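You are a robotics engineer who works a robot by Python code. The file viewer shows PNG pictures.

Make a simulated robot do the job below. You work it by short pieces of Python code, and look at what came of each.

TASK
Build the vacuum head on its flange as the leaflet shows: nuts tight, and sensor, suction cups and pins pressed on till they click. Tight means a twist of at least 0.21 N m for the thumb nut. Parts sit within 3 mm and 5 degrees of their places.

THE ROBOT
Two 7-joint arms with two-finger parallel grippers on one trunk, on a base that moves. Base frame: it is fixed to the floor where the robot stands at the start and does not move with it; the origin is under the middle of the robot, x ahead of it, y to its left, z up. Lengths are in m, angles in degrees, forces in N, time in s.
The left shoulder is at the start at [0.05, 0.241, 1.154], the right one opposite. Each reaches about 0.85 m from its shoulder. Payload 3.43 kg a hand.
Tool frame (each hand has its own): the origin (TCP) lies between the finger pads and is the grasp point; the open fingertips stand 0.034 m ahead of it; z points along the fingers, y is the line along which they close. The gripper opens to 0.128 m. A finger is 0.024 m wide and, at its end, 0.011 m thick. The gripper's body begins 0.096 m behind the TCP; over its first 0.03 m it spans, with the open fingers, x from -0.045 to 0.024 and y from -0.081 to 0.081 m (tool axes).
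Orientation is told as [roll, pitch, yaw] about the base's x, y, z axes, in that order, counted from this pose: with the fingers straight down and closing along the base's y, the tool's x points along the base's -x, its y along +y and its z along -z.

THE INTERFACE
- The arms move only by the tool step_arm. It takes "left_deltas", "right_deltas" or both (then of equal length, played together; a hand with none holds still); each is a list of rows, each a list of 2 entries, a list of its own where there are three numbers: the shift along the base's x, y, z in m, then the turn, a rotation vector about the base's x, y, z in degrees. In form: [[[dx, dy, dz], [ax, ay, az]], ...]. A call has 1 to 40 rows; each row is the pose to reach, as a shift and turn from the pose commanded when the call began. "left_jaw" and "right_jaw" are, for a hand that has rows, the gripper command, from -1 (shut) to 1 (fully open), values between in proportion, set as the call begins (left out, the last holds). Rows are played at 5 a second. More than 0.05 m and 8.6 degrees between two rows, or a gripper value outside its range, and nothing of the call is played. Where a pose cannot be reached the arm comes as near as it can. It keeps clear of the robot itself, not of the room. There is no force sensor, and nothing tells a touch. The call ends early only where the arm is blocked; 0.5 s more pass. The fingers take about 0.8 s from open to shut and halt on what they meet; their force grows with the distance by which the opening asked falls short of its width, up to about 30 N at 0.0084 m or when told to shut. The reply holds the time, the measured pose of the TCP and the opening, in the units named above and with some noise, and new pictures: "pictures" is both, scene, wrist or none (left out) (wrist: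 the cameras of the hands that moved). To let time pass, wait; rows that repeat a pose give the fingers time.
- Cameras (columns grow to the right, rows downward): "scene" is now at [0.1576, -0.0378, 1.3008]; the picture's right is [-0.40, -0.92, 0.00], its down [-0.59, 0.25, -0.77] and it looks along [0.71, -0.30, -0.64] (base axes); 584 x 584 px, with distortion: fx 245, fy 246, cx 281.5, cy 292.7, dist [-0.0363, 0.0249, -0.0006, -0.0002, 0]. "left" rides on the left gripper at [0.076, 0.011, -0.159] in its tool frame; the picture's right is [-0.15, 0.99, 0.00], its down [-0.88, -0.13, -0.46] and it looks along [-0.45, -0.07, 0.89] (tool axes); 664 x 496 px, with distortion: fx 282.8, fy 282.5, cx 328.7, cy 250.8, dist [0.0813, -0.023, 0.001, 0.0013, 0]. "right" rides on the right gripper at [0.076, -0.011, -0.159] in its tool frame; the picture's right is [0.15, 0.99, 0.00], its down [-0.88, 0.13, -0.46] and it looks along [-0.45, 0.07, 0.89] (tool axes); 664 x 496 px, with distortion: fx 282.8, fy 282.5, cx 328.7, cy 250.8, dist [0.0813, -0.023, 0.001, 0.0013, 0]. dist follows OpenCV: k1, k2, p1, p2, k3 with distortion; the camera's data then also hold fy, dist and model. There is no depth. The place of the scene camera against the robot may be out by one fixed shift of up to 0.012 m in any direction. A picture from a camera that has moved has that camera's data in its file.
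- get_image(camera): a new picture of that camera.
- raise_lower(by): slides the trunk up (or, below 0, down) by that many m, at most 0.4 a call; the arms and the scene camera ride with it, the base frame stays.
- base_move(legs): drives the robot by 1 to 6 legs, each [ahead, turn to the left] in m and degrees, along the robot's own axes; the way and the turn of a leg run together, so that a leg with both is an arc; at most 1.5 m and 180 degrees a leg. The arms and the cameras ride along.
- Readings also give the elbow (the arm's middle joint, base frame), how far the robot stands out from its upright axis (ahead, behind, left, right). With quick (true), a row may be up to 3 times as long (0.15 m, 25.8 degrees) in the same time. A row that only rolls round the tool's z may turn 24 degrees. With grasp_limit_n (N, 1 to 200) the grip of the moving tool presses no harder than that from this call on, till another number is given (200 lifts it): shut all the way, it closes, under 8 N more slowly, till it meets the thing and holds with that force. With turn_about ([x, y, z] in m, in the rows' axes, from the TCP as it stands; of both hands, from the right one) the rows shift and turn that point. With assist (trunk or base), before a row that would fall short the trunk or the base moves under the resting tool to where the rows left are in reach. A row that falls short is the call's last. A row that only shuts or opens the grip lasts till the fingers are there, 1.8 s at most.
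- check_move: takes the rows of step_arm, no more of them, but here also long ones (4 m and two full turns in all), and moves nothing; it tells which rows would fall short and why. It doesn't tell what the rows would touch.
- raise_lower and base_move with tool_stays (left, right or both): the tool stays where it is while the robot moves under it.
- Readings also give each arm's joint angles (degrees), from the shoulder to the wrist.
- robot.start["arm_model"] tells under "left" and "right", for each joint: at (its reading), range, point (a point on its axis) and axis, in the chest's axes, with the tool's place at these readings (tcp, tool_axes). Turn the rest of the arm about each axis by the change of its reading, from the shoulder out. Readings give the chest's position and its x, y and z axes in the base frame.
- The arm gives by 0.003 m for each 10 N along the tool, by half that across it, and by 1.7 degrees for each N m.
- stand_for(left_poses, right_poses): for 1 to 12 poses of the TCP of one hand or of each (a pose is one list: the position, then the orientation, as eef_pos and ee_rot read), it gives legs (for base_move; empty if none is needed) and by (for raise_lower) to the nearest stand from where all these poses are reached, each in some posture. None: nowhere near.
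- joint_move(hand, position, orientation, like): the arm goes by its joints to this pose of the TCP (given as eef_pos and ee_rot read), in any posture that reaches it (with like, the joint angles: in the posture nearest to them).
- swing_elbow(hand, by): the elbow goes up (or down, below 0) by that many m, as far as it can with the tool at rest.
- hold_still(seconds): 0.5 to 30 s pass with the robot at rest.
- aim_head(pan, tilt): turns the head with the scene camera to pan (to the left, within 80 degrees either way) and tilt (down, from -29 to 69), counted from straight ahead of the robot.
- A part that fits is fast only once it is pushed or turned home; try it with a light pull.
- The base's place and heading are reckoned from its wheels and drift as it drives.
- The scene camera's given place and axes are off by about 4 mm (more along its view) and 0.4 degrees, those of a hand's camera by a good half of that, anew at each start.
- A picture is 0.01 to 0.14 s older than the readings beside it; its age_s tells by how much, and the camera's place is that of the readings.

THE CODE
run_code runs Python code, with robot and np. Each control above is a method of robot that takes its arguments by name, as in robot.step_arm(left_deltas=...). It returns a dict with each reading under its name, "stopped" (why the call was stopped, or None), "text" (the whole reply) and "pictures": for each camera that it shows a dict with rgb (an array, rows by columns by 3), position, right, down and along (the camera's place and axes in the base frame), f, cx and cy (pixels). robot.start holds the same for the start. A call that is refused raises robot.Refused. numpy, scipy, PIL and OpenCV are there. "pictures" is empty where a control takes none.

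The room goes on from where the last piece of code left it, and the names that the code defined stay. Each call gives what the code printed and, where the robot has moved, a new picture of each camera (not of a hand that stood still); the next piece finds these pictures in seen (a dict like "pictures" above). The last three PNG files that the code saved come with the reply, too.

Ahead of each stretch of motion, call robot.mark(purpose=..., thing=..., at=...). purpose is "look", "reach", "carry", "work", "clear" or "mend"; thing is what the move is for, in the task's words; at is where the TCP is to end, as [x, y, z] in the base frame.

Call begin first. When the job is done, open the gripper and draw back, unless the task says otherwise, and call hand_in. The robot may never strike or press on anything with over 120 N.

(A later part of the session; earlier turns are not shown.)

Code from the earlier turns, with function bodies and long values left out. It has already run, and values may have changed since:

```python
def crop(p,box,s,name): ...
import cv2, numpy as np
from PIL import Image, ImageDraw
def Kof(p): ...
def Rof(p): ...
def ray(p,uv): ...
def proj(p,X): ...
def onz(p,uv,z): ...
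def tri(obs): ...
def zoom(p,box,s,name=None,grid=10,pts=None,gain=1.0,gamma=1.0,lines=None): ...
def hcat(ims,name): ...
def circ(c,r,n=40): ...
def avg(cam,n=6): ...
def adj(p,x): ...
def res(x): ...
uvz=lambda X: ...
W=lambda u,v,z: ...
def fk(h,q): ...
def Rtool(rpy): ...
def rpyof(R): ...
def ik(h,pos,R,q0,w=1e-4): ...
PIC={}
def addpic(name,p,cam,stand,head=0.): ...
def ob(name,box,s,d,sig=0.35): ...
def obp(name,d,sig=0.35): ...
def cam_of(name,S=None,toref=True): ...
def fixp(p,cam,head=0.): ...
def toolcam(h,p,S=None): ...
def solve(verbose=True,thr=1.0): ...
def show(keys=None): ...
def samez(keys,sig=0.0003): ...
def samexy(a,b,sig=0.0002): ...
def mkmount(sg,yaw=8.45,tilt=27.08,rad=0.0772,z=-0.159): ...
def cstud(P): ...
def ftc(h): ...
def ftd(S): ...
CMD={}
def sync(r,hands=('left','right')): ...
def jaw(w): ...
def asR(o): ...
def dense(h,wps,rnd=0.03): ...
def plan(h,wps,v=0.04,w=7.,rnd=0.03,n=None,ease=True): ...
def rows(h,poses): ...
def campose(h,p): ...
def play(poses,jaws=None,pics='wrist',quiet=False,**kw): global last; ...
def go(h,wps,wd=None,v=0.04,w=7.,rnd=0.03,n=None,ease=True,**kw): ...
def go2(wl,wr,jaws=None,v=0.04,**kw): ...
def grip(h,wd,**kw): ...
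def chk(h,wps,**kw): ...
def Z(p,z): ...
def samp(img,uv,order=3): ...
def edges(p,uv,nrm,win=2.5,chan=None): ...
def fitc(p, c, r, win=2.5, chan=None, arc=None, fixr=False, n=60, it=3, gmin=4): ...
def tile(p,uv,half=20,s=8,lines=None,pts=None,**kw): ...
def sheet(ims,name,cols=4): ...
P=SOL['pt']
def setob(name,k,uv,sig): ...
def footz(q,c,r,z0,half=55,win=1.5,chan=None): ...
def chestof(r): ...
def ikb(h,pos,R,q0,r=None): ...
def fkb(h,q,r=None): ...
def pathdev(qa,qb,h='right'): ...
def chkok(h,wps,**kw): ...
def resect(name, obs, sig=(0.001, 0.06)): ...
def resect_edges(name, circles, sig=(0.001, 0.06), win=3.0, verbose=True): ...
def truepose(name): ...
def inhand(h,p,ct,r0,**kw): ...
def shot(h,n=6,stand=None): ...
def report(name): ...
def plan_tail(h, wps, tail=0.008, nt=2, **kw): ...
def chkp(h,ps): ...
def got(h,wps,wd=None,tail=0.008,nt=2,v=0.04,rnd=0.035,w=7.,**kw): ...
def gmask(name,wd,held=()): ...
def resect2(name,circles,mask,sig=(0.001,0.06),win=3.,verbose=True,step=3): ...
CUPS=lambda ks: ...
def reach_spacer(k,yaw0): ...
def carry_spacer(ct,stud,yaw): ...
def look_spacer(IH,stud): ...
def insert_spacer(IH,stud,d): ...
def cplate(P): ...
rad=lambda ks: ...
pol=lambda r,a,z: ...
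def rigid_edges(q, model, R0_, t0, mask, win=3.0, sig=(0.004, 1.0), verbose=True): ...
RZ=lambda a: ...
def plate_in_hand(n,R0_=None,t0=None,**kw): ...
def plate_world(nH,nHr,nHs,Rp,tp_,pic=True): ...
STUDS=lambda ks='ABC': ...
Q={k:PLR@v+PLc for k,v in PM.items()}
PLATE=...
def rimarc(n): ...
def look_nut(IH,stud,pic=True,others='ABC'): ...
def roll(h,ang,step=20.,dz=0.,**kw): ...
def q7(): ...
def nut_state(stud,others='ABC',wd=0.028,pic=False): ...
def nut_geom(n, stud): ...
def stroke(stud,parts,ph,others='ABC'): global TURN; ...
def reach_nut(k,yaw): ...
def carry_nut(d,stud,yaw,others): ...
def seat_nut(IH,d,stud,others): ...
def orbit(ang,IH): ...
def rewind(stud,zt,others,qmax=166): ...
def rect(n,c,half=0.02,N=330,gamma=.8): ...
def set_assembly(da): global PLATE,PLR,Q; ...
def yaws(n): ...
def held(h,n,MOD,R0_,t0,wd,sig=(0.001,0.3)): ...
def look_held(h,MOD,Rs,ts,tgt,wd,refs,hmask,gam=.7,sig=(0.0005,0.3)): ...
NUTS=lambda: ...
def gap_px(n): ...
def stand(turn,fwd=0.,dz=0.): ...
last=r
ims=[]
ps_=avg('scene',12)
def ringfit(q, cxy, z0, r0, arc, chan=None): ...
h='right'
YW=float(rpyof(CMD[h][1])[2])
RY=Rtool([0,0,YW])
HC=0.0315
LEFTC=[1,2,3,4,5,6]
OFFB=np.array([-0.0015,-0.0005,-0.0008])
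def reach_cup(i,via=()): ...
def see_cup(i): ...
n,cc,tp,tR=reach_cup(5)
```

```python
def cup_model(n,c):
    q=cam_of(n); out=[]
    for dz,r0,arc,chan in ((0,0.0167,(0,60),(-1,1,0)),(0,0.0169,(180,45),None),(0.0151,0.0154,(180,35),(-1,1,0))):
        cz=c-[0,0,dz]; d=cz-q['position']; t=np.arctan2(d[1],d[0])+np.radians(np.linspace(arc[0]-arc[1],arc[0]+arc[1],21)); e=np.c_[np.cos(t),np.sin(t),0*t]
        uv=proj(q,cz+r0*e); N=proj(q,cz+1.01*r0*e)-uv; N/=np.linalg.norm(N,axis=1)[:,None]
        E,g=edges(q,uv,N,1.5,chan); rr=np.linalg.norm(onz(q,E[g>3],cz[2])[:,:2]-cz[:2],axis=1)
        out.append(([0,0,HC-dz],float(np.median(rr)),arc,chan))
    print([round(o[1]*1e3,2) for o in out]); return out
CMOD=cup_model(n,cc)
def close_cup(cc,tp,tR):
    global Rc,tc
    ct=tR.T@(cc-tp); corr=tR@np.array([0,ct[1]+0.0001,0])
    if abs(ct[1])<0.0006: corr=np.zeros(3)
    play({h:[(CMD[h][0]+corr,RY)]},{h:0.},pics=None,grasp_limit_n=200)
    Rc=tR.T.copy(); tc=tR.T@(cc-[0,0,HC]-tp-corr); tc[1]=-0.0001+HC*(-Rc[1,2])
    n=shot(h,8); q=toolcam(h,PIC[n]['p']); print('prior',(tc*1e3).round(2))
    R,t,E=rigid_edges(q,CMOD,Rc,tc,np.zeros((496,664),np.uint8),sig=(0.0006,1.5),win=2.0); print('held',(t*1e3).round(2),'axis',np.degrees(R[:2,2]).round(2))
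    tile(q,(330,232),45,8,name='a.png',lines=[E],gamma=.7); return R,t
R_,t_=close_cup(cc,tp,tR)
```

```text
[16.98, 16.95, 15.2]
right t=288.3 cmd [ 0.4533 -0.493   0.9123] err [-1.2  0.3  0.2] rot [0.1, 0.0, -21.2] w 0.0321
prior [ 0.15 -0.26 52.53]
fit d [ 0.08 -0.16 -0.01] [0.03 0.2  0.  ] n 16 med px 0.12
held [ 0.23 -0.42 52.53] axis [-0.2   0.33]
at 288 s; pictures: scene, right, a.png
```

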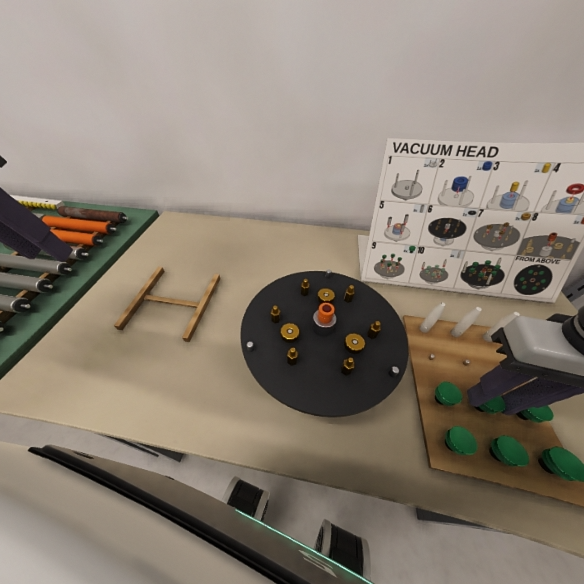

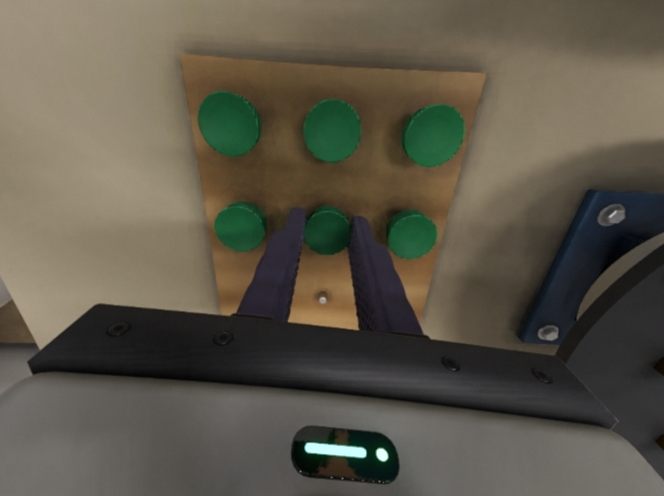

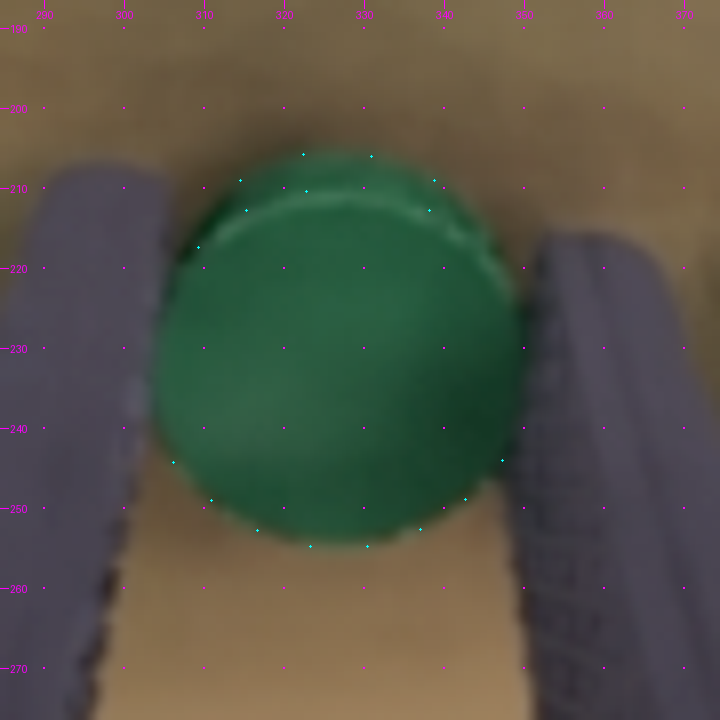

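```python
LEFTC.remove(5)
OFFP=np.array([-0.0015,-0.0003,-0.0003])
PLACED=[]
def NIPS(skip=()):
    return [(Q[k],0.0033,(0,100),None) for k in ('n30','n90','n150','n210','n270','n330') if k not in skip and k not in PLACED]
def plate_refs(): return [PLATE[0]]+PLATE[2:5]+NUTS()
def pmask(n,wd,R,t,rad,hh):
    M=gmask(n,wd); q=toolcam(h,PIC[n]['p'])
    cv2.fillConvexPoly(M,cv2.convexHull(np.round(proj(q,np.r_[circ([0,0,0],rad[0]+.002,16),circ([0,0,hh],rad[1]+.002,16)]@R.T+t)).astype(np.int32)),1)
    qw=cam_of(n)
    obst=[(Q['hub'],.012,1.001)]+[(Z(Q[k],.9707),.018,1.004) for k in PLACED if k[0]=='n']+[(Z(Q[k],.9507),.009,1.034) for k in PLACED if k[0]=='p']
    for c,r,z1 in obst:
        if (c-qw['position'])@qw['along']/np.linalg.norm(c-qw['position'])<0.55: continue
        cv2.fillConvexPoly(M,cv2.convexHull(np.round(proj(qw,np.r_[circ(c,r+.002,16),circ(Z(c,z1),r+.002,16)])).astype(np.int32)),1)
    return M
def look_cup(k,R,t,sig=(0.0005,1.0),show=True):
    n=shot(h,8); M=pmask(n,0.032,R,t,(.009,.017),HC)
    E1=resect2(n,plate_refs(),M,sig=(0.002,0.3),win=4); tp,tR=report(n)
    q=toolcam(h,PIC[n]['p']); R,t,E=rigid_edges(q,CMOD,R,t,np.zeros((496,664),np.uint8),sig=sig,win=2.0)
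    b=tp+tR@t; ax=tR@R[:,2]; off=Q[k]-b
    print('held',(t*1e3).round(2),'off',(off*1e3).round(2),'tilt',np.degrees(ax[:2]).round(2))
    if show:
        q=cam_of(n); tile(q,(330,222),50,7,name='a.png',lines=[E,proj(q,circ(Q[k],0.0037,16)),proj(q,circ(Z(Q[k],.9507),0.0085,12))],gamma=.6)
    return off,R,t,n,tp,tR
def carry_cup(k,t,via):
    p0=CMD[h][0].copy(); g=Q[k]+[0,0,0.007]-RY@t-OFFP
    robot.mark(purpose='carry',thing='suction cup',at=[float(x) for x in g-[0,0,0.019]])
    got(h,[(Z(p0,0.965),RY)]+[(np.array(v),RY) for v in via]+[(Z(g,1.075),RY),(g,RY)],tail=0.008,nt=2,v=0.04,rnd=0.025,pics=None)
carry_cup('n90',t_,[(0.495,-0.395,1.068)])
off,R_,t_,n,tp,tR=look_cup('n90',R_,t_)
q=cam_of(n); zoom(q,(140,0,520,330),3,name='b.png',grid=0,gamma=.6,pts=proj(q,np.array([Q[k] for k in ('n30','n150','n210','n270','n330','pgA','pgB','pgC')])))
```

```text
right t=292.5 cmd [ 0.591  -0.1722  1.043 ] err [-1.9  1.  -2. ] rot [0.1, 0.0, -21.2] w 0.0321
R234 pn [-0.88  0.14 -0.19] [ 0.091 -0.095 -0.131] n 184 med px 0.11
R234 true [ 0.5902 -0.1725  1.0426] [  0.18   0.14 -21.28] true-cmd [-0.75 -0.29 -0.44]
fit d [ 0.01 -0.02 -0.03] [-0.2   0.83  0.01] n 18 med px 0.29
held [ 0.24 -0.45 52.5 ] off [-0.67 -0.2  -6.89] tilt [ 1.07 -0.47]
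at 293 s; pictures: scene, right, a.png, b.png
```

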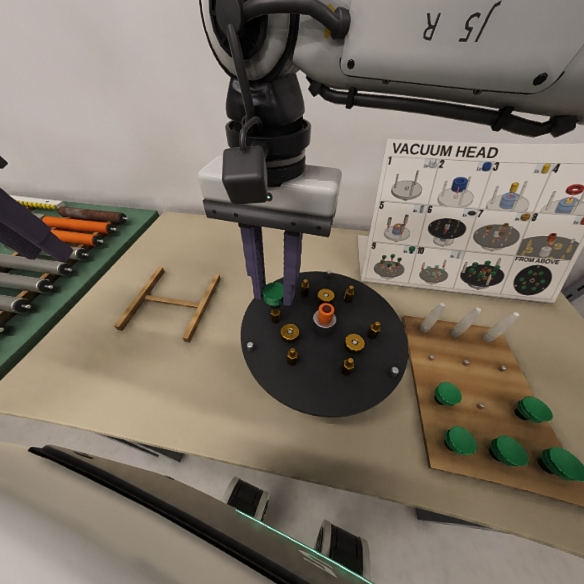

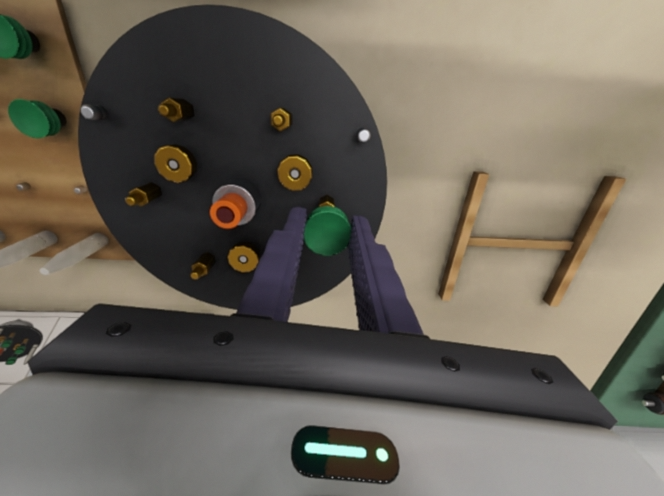

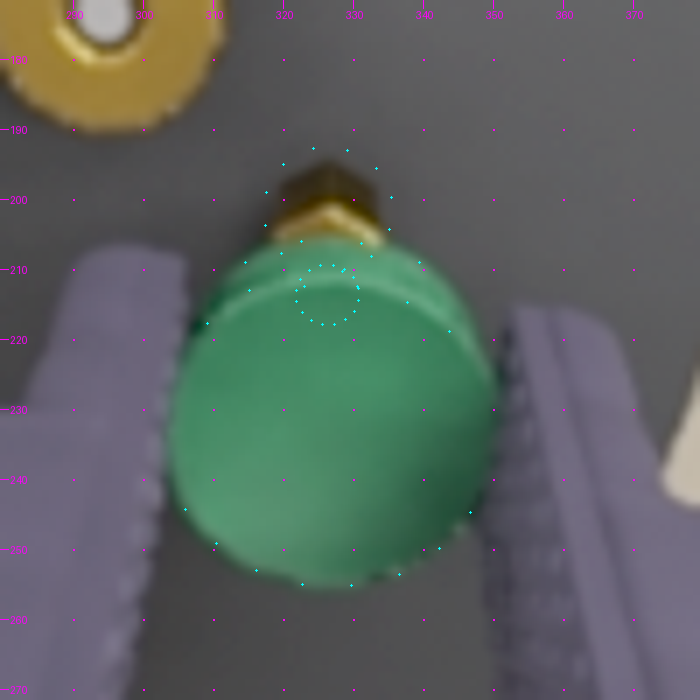

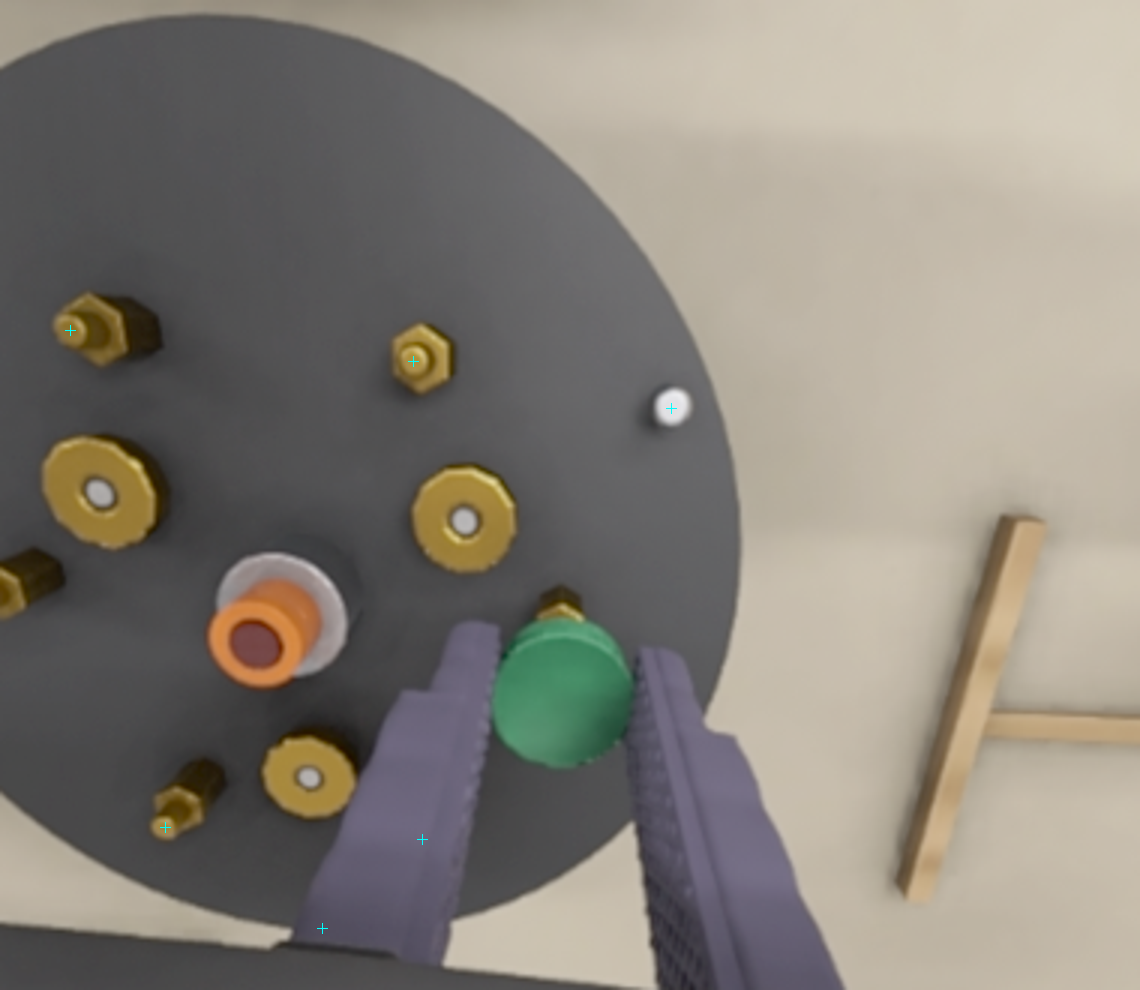

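```python
p0=CMD[h][0].copy(); cx=np.array([off[0],off[1],0])
ps=[(p0+cx*a+[0,0,-z],RY) for a,z in ((.8,0.003),(1,0.006),(1,0.0095),(1,0.013))]
play({h:ps},pics=None)
off,R_,t_,n,tp,tR=look_cup('n90',R_,t_)
```

```text
right t=293.6 cmd [ 0.5903 -0.1724  1.03  ] err [-1.1 -0.3 -1.6] rot [0.1, 0.1, -21.2] w 0.0321
R235 pn [-0.16  0.35 -0.34] [ 0.14   0.041 -0.189] n 173 med px 0.12
R235 true [ 0.5892 -0.1731  1.0298] [  0.21   0.18 -21.3 ] true-cmd [-1.04 -0.68 -0.23]
fit d [0.16 0.04 0.17] [-0.25  1.08  0.01] n 17 med px 0.3
held [ 0.4  -0.41 52.67] off [0.45 0.26 6.07] tilt [ 2.01 -1.14]
at 294 s; pictures: scene, right, a.png
```

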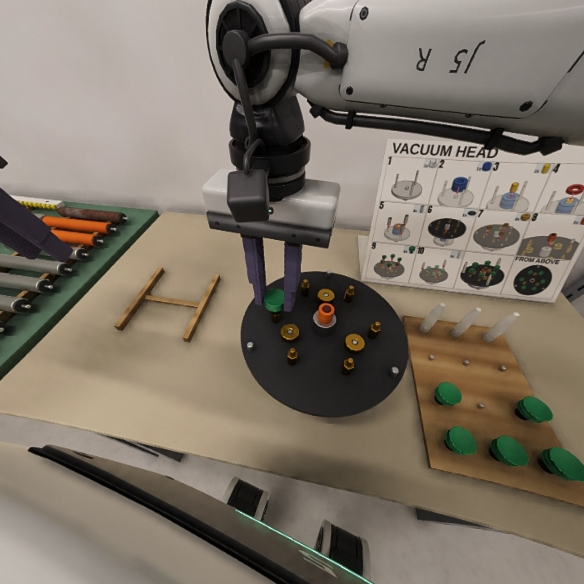

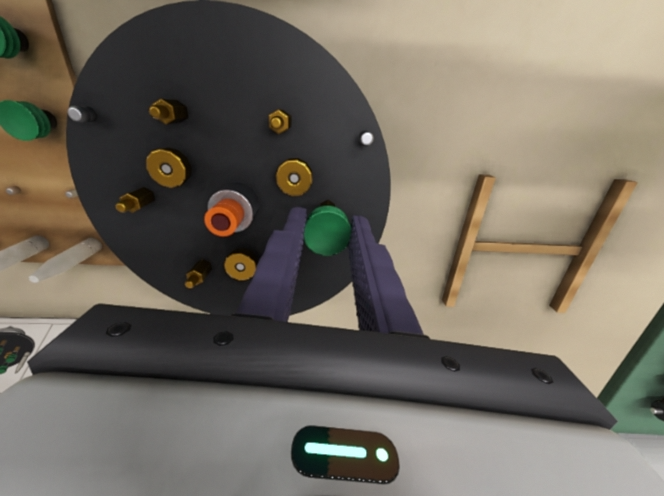

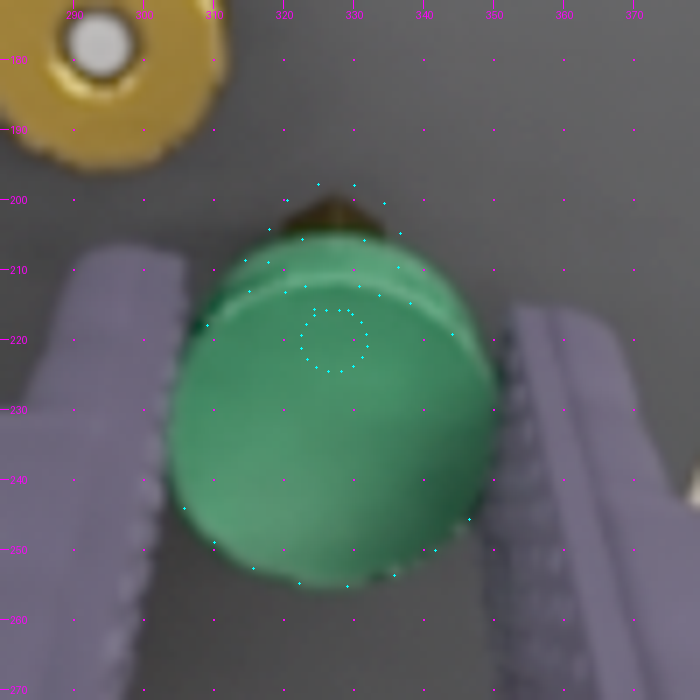

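```python
CMOD3=CMOD; CMOD=[CMOD3[0],CMOD3[2]]
def cup_px(n):
    # rows of far edge and of bellows edge in the hand picture
    img=PIC[n]['p']['rgb'].astype(float); g=(img[...,1]-(img[...,0]+img[...,2])/2)/(img.sum(2)/3+20)
    col=g[:,322:333].mean(1); out=[]
    for a,b_,inner in ((198,214,slice(214,222)),(246,266,slice(238,246))):
        lev=col[inner].mean(); seg=col[a:b_]; bg=seg[:2].mean() if a<220 else seg[-2:].mean(); fr=np.clip((seg-bg)/(lev-bg),0,1).sum()
        out.append(round(float(b_-.5-fr if a<220 else a-.5+fr),2))
    return out
print([(n_,cup_px(n_)) for n_ in ('R233','R234','R235')])
p0=CMD[h][0].copy()
robot.mark(purpose='work',thing='suction cup',at=[float(x) for x in p0-[0,0,0.0064]])
ps=[(p0+[0,0,-z],RY) for z in (0.0035,0.007,0.0105,0.014)]
play({h:ps},pics=None)
off,R_,t_,n,tp,tR=look_cup('n90',Rc,tc,sig=(0.0007,1.5)); print(cup_px(n))
```

```text
[('R233', [206.47, 254.43]), ('R234', [205.92, 254.75]), ('R235', [205.16, 254.7])]
right t=294.8 cmd [ 0.5903 -0.1724  1.016 ] err [-1.8  2.1  9.3] rot [0.2, -0.2, -21.1] w 0.0321
R236 pn [-0.95 -3.99 -0.08] [ 0.54  -0.204 -0.251] n 165 med px 0.14
R236 true [ 0.5887 -0.173   1.0263] [  0.77  -0.17 -21.43] true-cmd [-1.6  -0.6  10.32]
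fit d [ 0.17 -0.18 -0.48] [-0.34  0.06  0.  ] n 12 med px 0.27
held [ 0.33 -0.45 52.06] off [ 0.47 -0.11  8.91] tilt [-0.39 -0.71]
[205.44, 254.68]
at 295 s; pictures: scene, right, a.png
```

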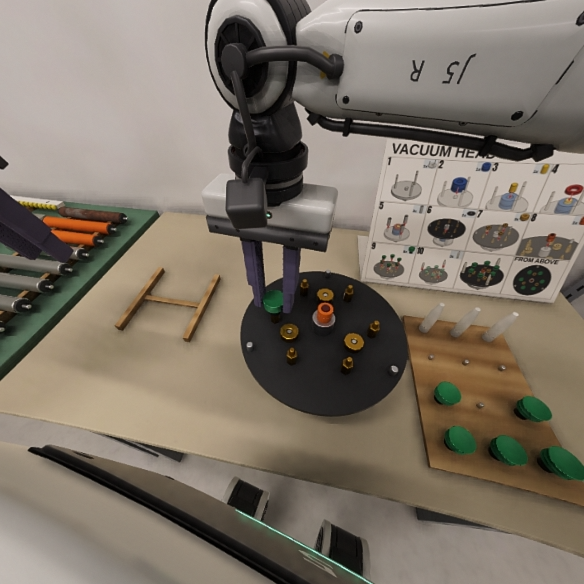

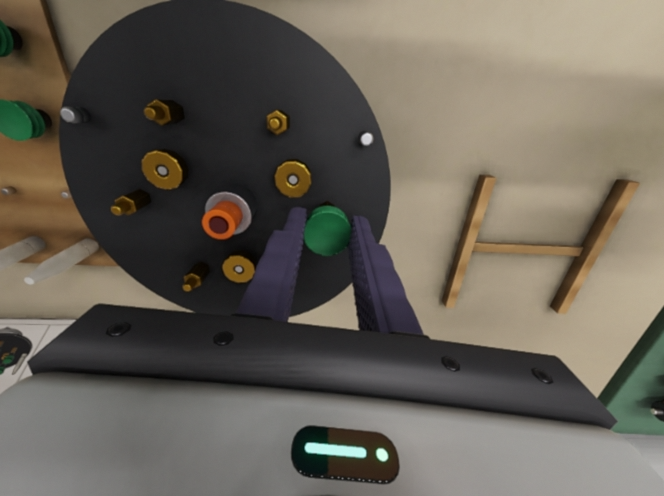

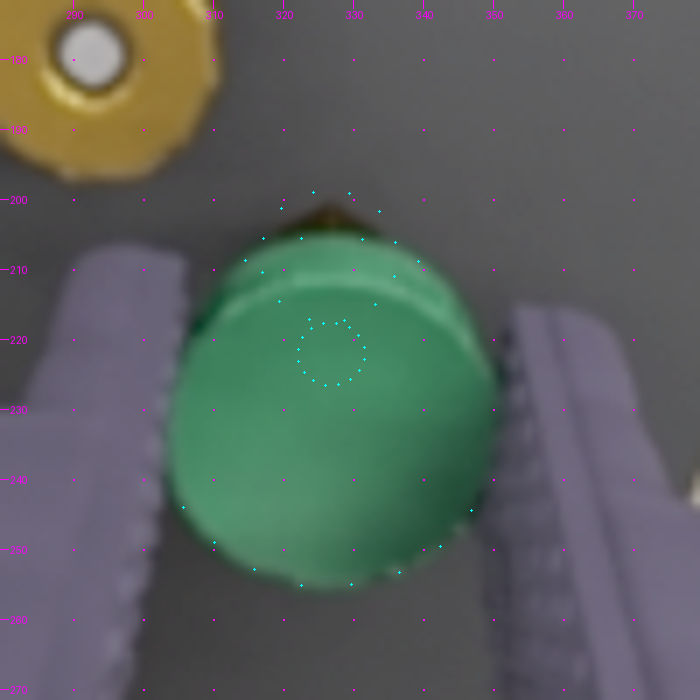

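```python
ims=[]
for n_,k in (('R231','n210'),('R231','n270'),('R235','n270'),('L217','n210'),('L217','n150'),('R235','n330')):
    q=cam_of(n_); c=Q[k]-[0,0,.012]; uv=proj(q,c[None])[0]
    hexp=lambda z,r:proj(q,circ(Z(Q[k],z),r,12))
    im=tile(q,uv,24,12,grid=0,gamma=.65,pts=proj(q,np.array([Q[k]-[0,0,z] for z in (0,.0094,.0125)])),lines=[hexp(Q[k][2]-.0094,.0075)]); ImageDraw.Draw(im).text((5,5),n_+k,fill=(255,0,255)); ims.append(im)
sheet(ims,'a.png',cols=3)
```

```text
at 295 s; pictures: a.png
```

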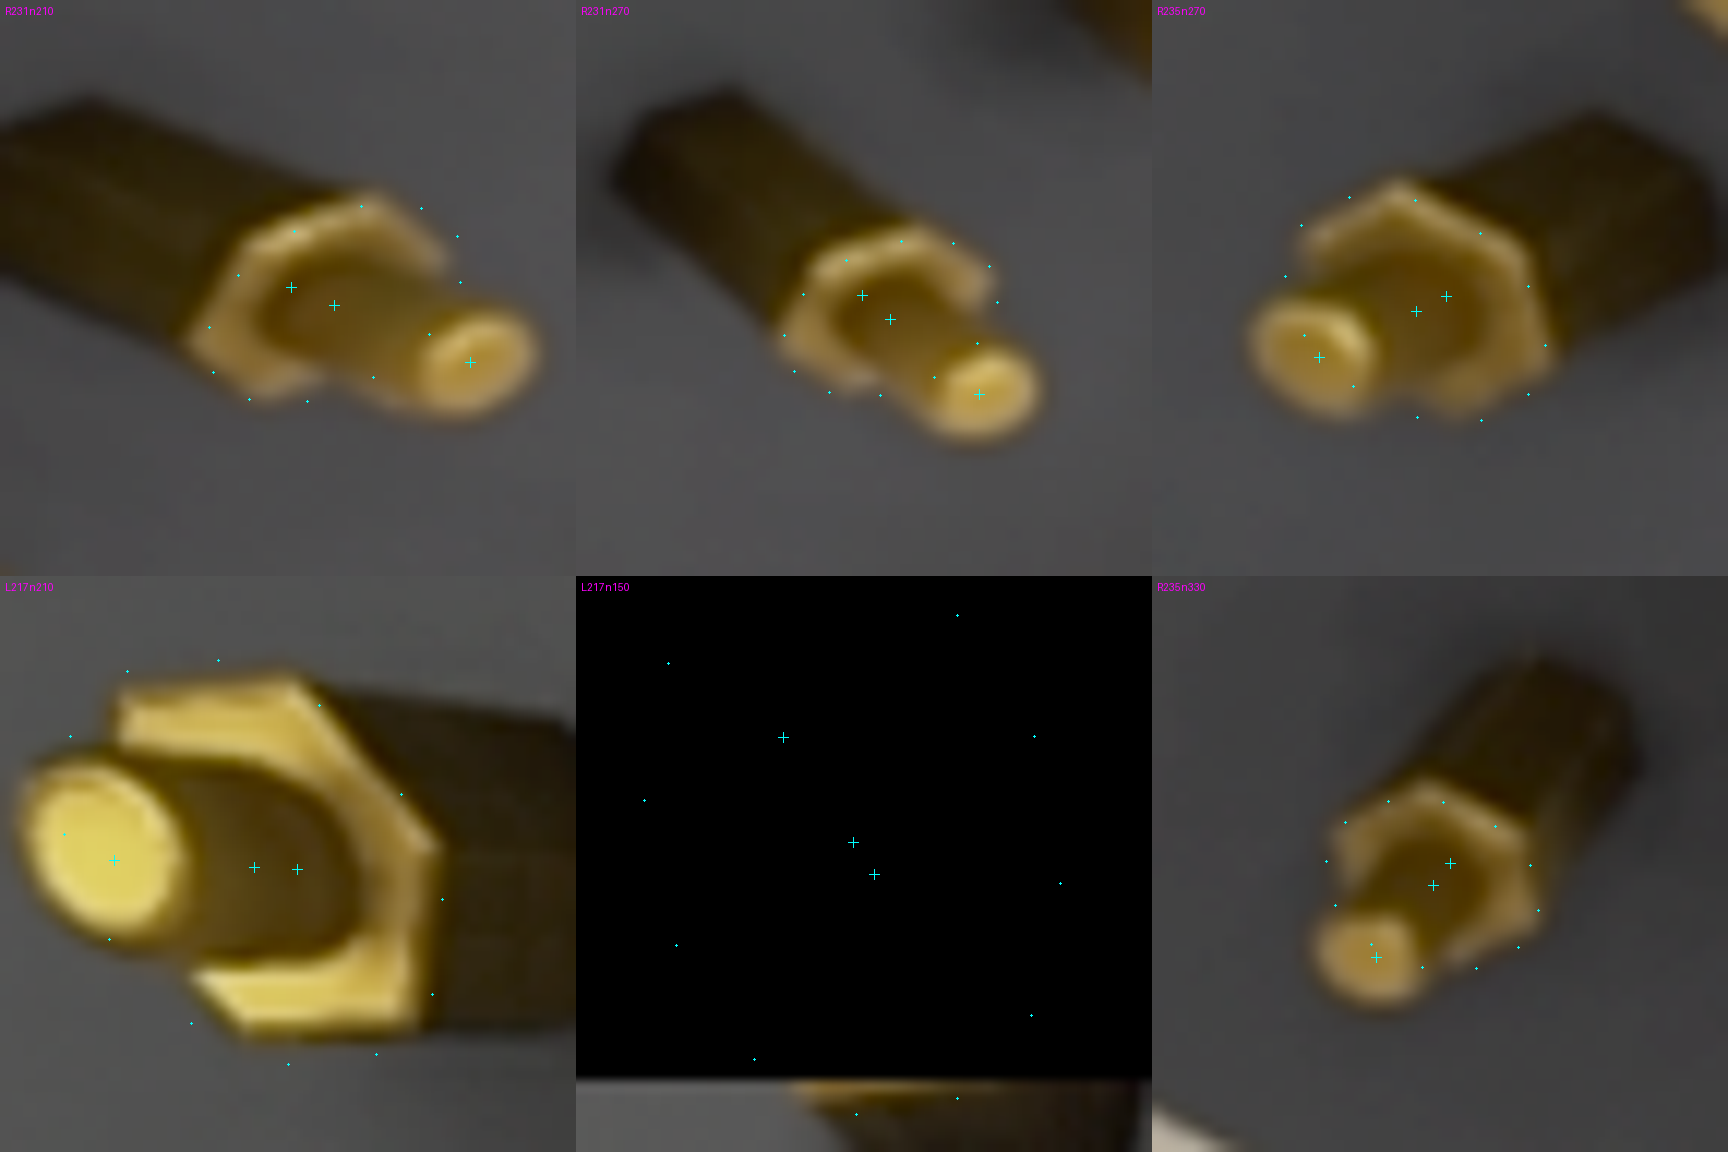

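```python
zs=tp[2]; p0=CMD[h][0].copy()
ps=[(Z(p0,z),RY) for z in (zs-0.004,zs+0.001,zs+0.003)]
play({h:ps},pics=None)
off,R_,t_,n,tp,tR=look_cup('n90',Rc,tc,sig=(0.0007,1.5)); print(cup_px(n))
```

```text
right t=295.6 cmd [ 0.5903 -0.1724  1.0293] err [-2.8 -1.  -3.4] rot [0.5, 0.2, -21.3] w 0.0321
R237 pn [ 0.69 -0.55 -0.59] [ 0.057  0.    -0.288] n 169 med px 0.12
R237 true [ 0.5889 -0.173   1.0264] [  0.61   0.22 -21.48] true-cmd [-1.42 -0.55 -2.95]
fit d [ 0.04 -0.13 -0.54] [-0.29  0.26  0.  ] n 12 med px 0.29
held [ 0.19 -0.39 52.  ] off [ 0.52 -0.15  8.81] tilt [ 0.23 -0.74]
[205.53, 254.86]
at 296 s; pictures: scene, a.png
```

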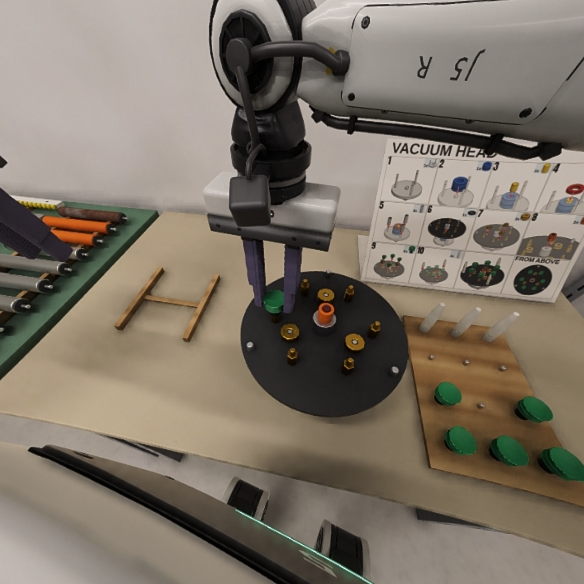

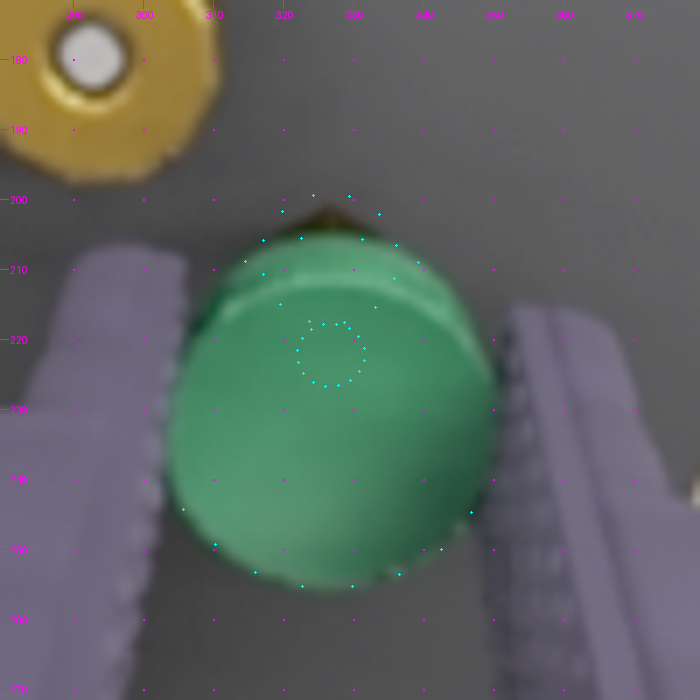

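```python
PLACED.append('n90')
VIA=np.array([0.495,-0.385,1.055])
def release_and_reach(i,via=(VIA,)):
    p0=CMD[h][0].copy()
    robot.mark(purpose='clear',thing='suction cup',at=[float(x) for x in Z(p0,1.068)])
    grip(h,0.050,pics=None,quiet=True)
    return reach_cup(i,[(Z(p0,1.068),RY)]+[(np.array(v),RY) for v in via])
OFFB=np.array([-0.0015,-0.0002,-0.0002])
n,cc,tp,tR=release_and_reach(4)
```

```text
right t=299.9 cmd [ 0.4696 -0.4355  0.9117] err [-0.9  0.3 -0.5] rot [0.0, 0.1, -21.1] w 0.0499
R238 pn [-1.17 -0.64 -1.09] [-0.202 -0.058 -0.058] n 101 med px 0.21
R238 true [ 0.4689 -0.4359  0.9115] [ -0.11  -0.06 -21.18] true-cmd [-0.72 -0.38 -0.23]
cup in tool [ 1.33 -0.   20.24] r 16.88 rms 0.11 world d [-0.46  0.26  0.  ]
at 300 s; pictures: scene, right, a.png
```

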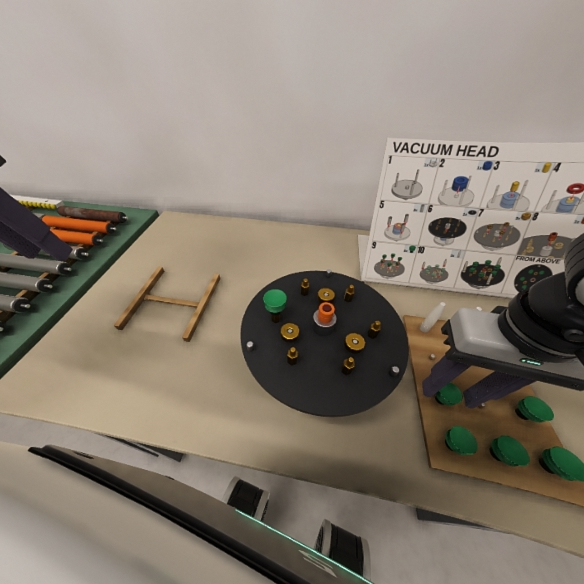

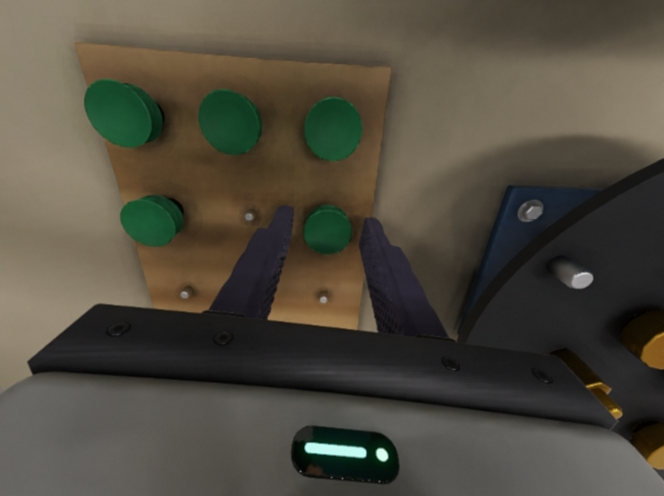

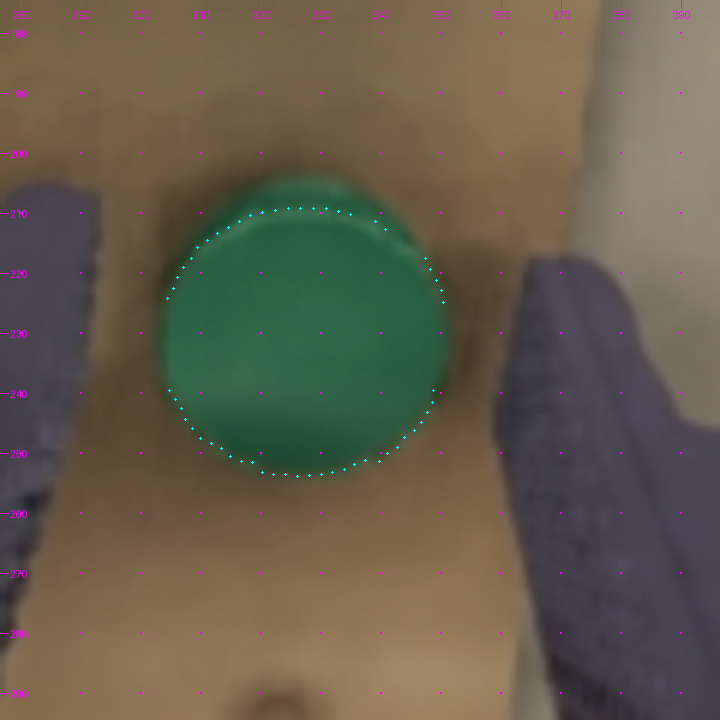

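```python
R_,t_=close_cup(cc,tp,tR); LEFTC.remove(4)
assert 0.030<last['right_gripper_width']<0.0335
OFFP=np.array([-0.0010,-0.0005,-0.0003])
carry_cup('n30',t_,[(0.51,-0.385,1.07)])
off,R_,t_,n,tp,tR=look_cup('n30',R_,t_); print(cup_px(n))
```

```text
right t=300.8 cmd [ 0.4696 -0.4355  0.9117] err [-0.8  0.1 -0.7] rot [0.0, 0.1, -21.2] w 0.032
prior [ 1.37 -0.04 51.74]
fit d [ 0.01 -0.04 -0.06] [-0.1  -0.11  0.  ] n 12 med px 0.09
held [ 1.38 -0.07 51.68] axis [ 0.05 -0.21]
right t=304.0 cmd [ 0.644  -0.228   1.0421] err [-0.6  0.  -1. ] rot [0.0, 0.1, -21.2] w 0.032
R240 pn [-0.43 -0.43 -0.68] [ 0.091 -0.091 -0.247] n 145 med px 0.1
R240 true [ 0.6435 -0.2286  1.0417] [  0.09  -0.   -21.43] true-cmd [-0.49 -0.52 -0.41]
fit d [-0.04 -0.05 -0.21] [-0.08  0.16 -0.  ] n 12 med px 0.2
held [ 1.34 -0.12 51.47] off [-0.56  0.   -7.11] tilt [-0.04 -0.4 ]
[204.63, 253.53]
at 304 s; pictures: scene, right, a.png
```

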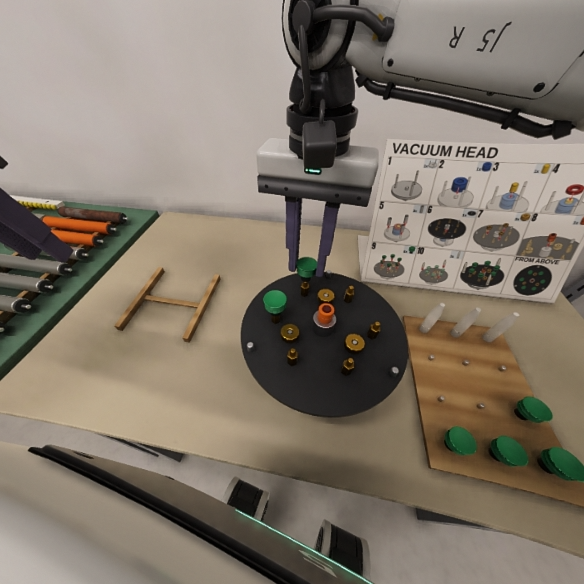

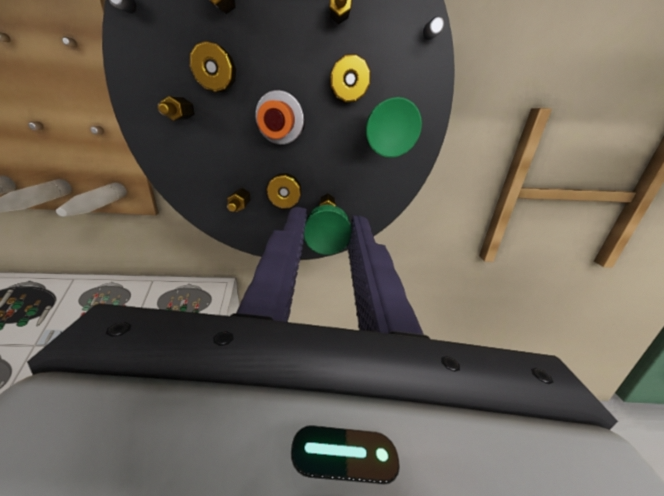

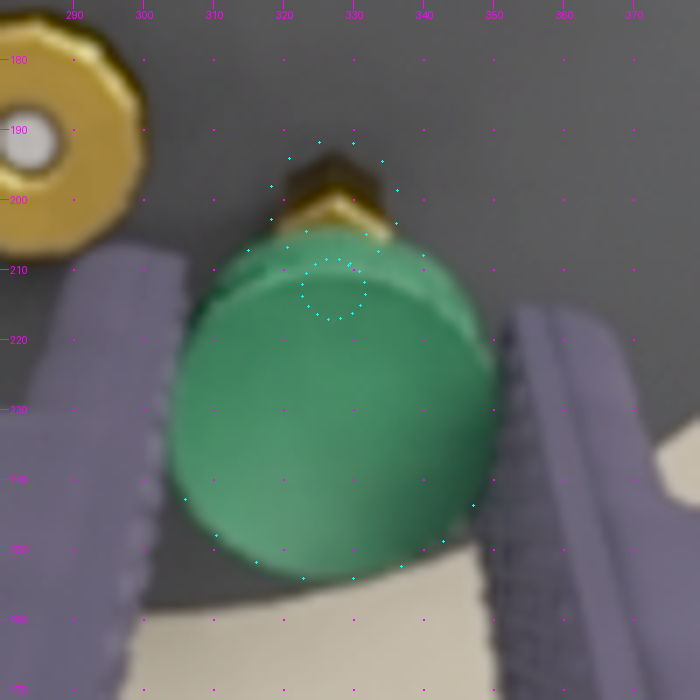

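```python
BIAS=np.array([0.0003,-0.0001,0])
def seat(k,off,look,depth,over=0.0095,thing='suction cup',pull=0.003):
    p0=CMD[h][0].copy(); cx=np.array([off[0],off[1],0])-BIAS; D=-off[2]+depth
    robot.mark(purpose='work',thing=thing,at=[float(x) for x in p0+cx-[0,0,D]])
    N=int(np.ceil((D+over)/0.0036)); zz=np.linspace(0,D+over,N+1)[1:]
    play({h:[(p0+cx*min(1,.75*(i+1))+[0,0,-z],RY) for i,z in enumerate(zz)]},pics=None,quiet=True)
    o1,R,t,n,tp,tR=look(k); f=(tp[2]-CMD[h][0][2]+0.0003)/0.0003
    print('engaged',round(o1[2]*1e3,2),'force',round(f,1))
    if o1[2]<depth-0.0016 or np.hypot(*o1[:2])>0.002: print('NOT HOME?'); return False
    zs=tp[2]; p1=CMD[h][0].copy()
    play({h:[(Z(p1,z),RY) for z in (zs-0.004,zs+0.001,zs+pull)]},pics=None,quiet=True)
    o2,R,t,n,tp2,tR=look(k); f=(CMD[h][0][2]-0.0003-tp2[2])/0.0003
    print('engaged',round(o2[2]*1e3,2),'pull',round(f,1),'hand rose',round((tp2[2]-zs)*1e3,2))
    return f>5 and tp2[2]-zs<0.001
lk=lambda k:look_cup(k,Rc,tc,sig=(0.0007,1.5))
ok=seat('n30',off,lk,0.0094); print(ok)
```

```text
R241 pn [-2.2  -1.23  0.56] [ 0.056 -0.084 -0.225] n 144 med px 0.11
R241 true [ 0.642  -0.2284  1.026 ] [  0.17  -0.36 -21.48] true-cmd [-1.12 -0.44  9.83]
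fit d [ 0.31 -0.2  -0.38] [-0.31 -0.14  0.  ] n 12 med px 0.21
held [ 1.68 -0.23 51.36] off [ 0.97 -0.14  8.56] tilt [-0.63 -0.39]
engaged 8.56 force 33.8
R242 pn [-0.4   0.61 -0.83] [ 0.012  0.033 -0.283] n 144 med px 0.11
R242 true [ 0.6421 -0.2285  1.026 ] [  0.16  -0.06 -21.47] true-cmd [-0.99 -0.52 -2.99]
fit d [ 0.26 -0.18 -0.45] [-0.3  -0.05  0.  ] n 12 med px 0.28
held [ 1.62 -0.21 51.29] off [ 1.03 -0.15  8.47] tilt [-0.26 -0.52]
engaged 8.47 pull 9.0 hand rose 0.01
True
at 307 s; pictures: scene, right, a.png
```

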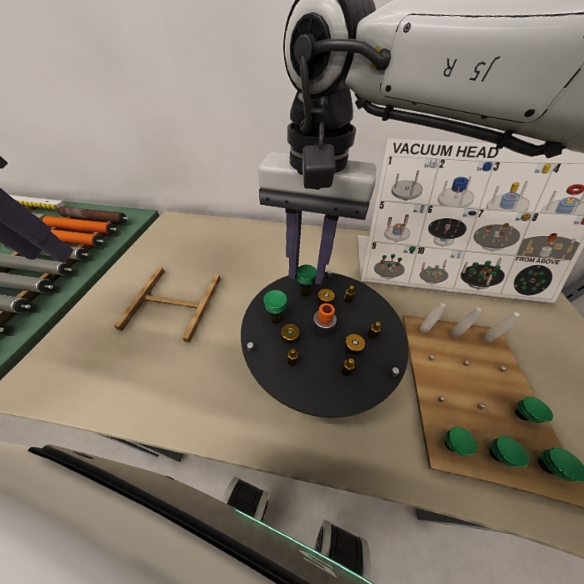

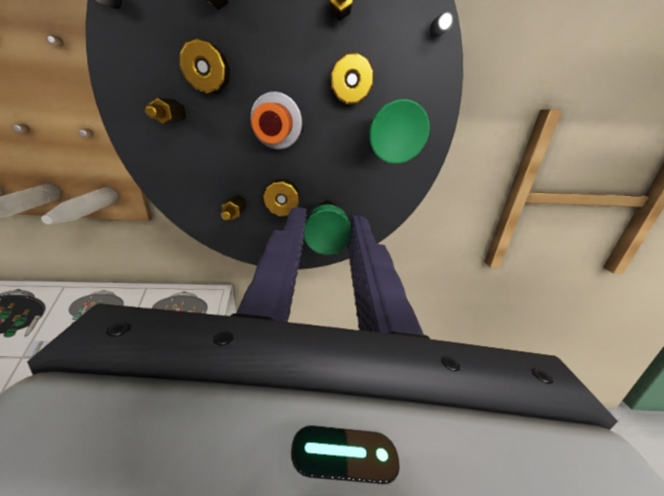

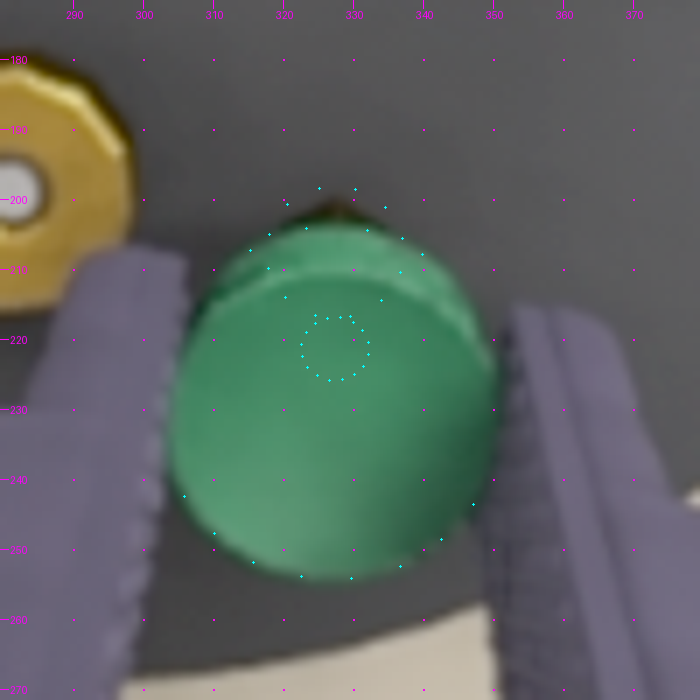

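```python
PLACED.append('n30'); BIAS=np.array([0.0005,-0.0001,0]); OFFB=np.array([-0.0008,-0.0003,-0.0002])
n,cc,tp,tR=release_and_reach(1,[(0.46,-0.375,1.05)])
```

```text
right t=310.8 cmd [ 0.4064 -0.4179  0.9117] err [-1.7 -0.9 -0.5] rot [0.2, 0.0, -21.2] w 0.0498
R243 pn [-0.49  0.47 -1.42] [-0.08  -0.038  0.05 ] n 49 med px 0.12
R243 true [ 0.4057 -0.4198  0.9114] [  0.12  -0.08 -21.3 ] true-cmd [-0.66 -1.92 -0.29]
cup in tool [ 1.12  1.39 20.18] r 16.88 rms 0.12 world d [-0.36  0.11  0.  ]
at 311 s; pictures: scene, right, a.png
```

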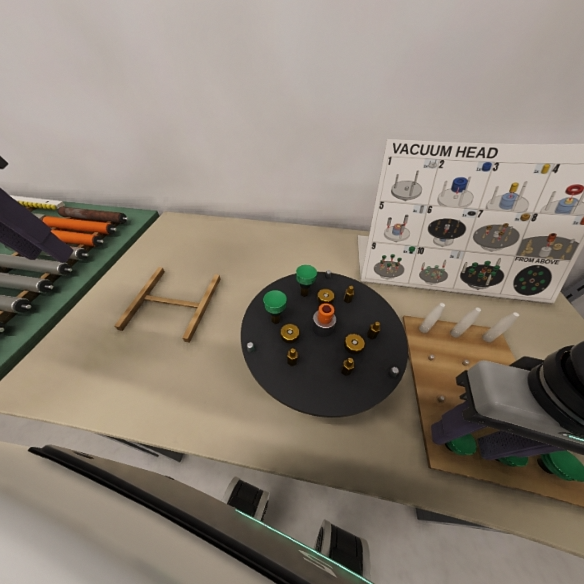

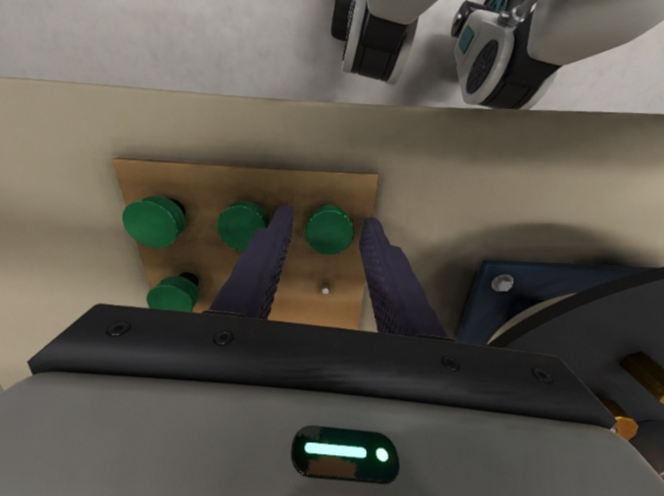

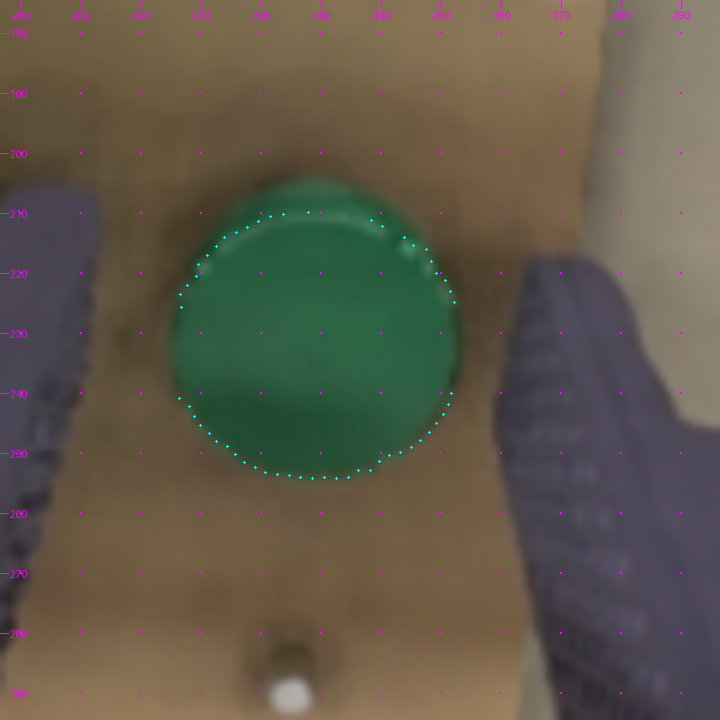

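```python
def close_cup(cc,tp,tR):
    global Rc,tc
    ct=tR.T@(cc-tp); corr=tR@np.array([0,ct[1]+0.0001,0]); corr[2]=0; nr=4
    if abs(ct[1])<0.0006: corr=np.zeros(3); nr=1
    play({h:[(CMD[h][0]+corr,RY)]*nr},{h:0.},pics=None,grasp_limit_n=200)
    Rc=tR.T.copy(); tc=tR.T@(cc-[0,0,HC]-tp-corr); tc[1]=-0.0001+HC*(-Rc[1,2])
    n=shot(h,8); q=toolcam(h,PIC[n]['p']); print('prior',(tc*1e3).round(2))
    R,t,E=rigid_edges(q,CMOD,Rc,tc,np.zeros((496,664),np.uint8),sig=(0.0006,1.5),win=2.0); print('held',(t*1e3).round(2),'axis',np.degrees(R[:2,2]).round(2),cup_px(n))
    return R,t
R_,t_=close_cup(cc,tp,tR); LEFTC.remove(1)
assert 0.030<last['right_gripper_width']<0.0335, last['right_gripper_width']
OFFP=np.array([-0.0004,-0.0005,-0.0003])
carry_cup('n150',t_,[(0.44,-0.35,1.065)])
off,R_,t_,n,tp,tR=look_cup('n150',R_,t_); print(cup_px(n))
```

```text
right t=311.6 cmd [ 0.4069 -0.4165  0.9117] err [-1.5 -0.8  0.5] rot [0.1, 0.0, -21.3] w 0.032
prior [ 1.16 -0.16 51.68]
fit d [-0.12 -0.07 -0.11] [-0.05  0.2   0.  ] n 12 med px 0.13
held [ 1.05 -0.23 51.56] axis [-0.28  0.06] [205.75, 254.32]
right t=314.7 cmd [ 0.5164 -0.1904  1.042 ] err [-1.  -0.  -1.1] rot [0.1, 0.0, -21.3] w 0.032
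R245 pn [-1.93 -0.41 -0.58] [-0.031 -0.014 -0.278] n 124 med px 0.16
R245 true [ 0.5157 -0.1902  1.0413] [  0.08  -0.03 -21.64] true-cmd [-0.71  0.21 -0.76]
fit d [-0.05 -0.13  0.01] [-0.23  0.05  0.  ] n 12 med px 0.14
held [ 0.99 -0.36 51.58] off [ 0.25 -0.63 -6.53] tilt [ 0.2  -0.34]
[205.3, 255.25]
at 315 s; pictures: scene, right, a.png
```

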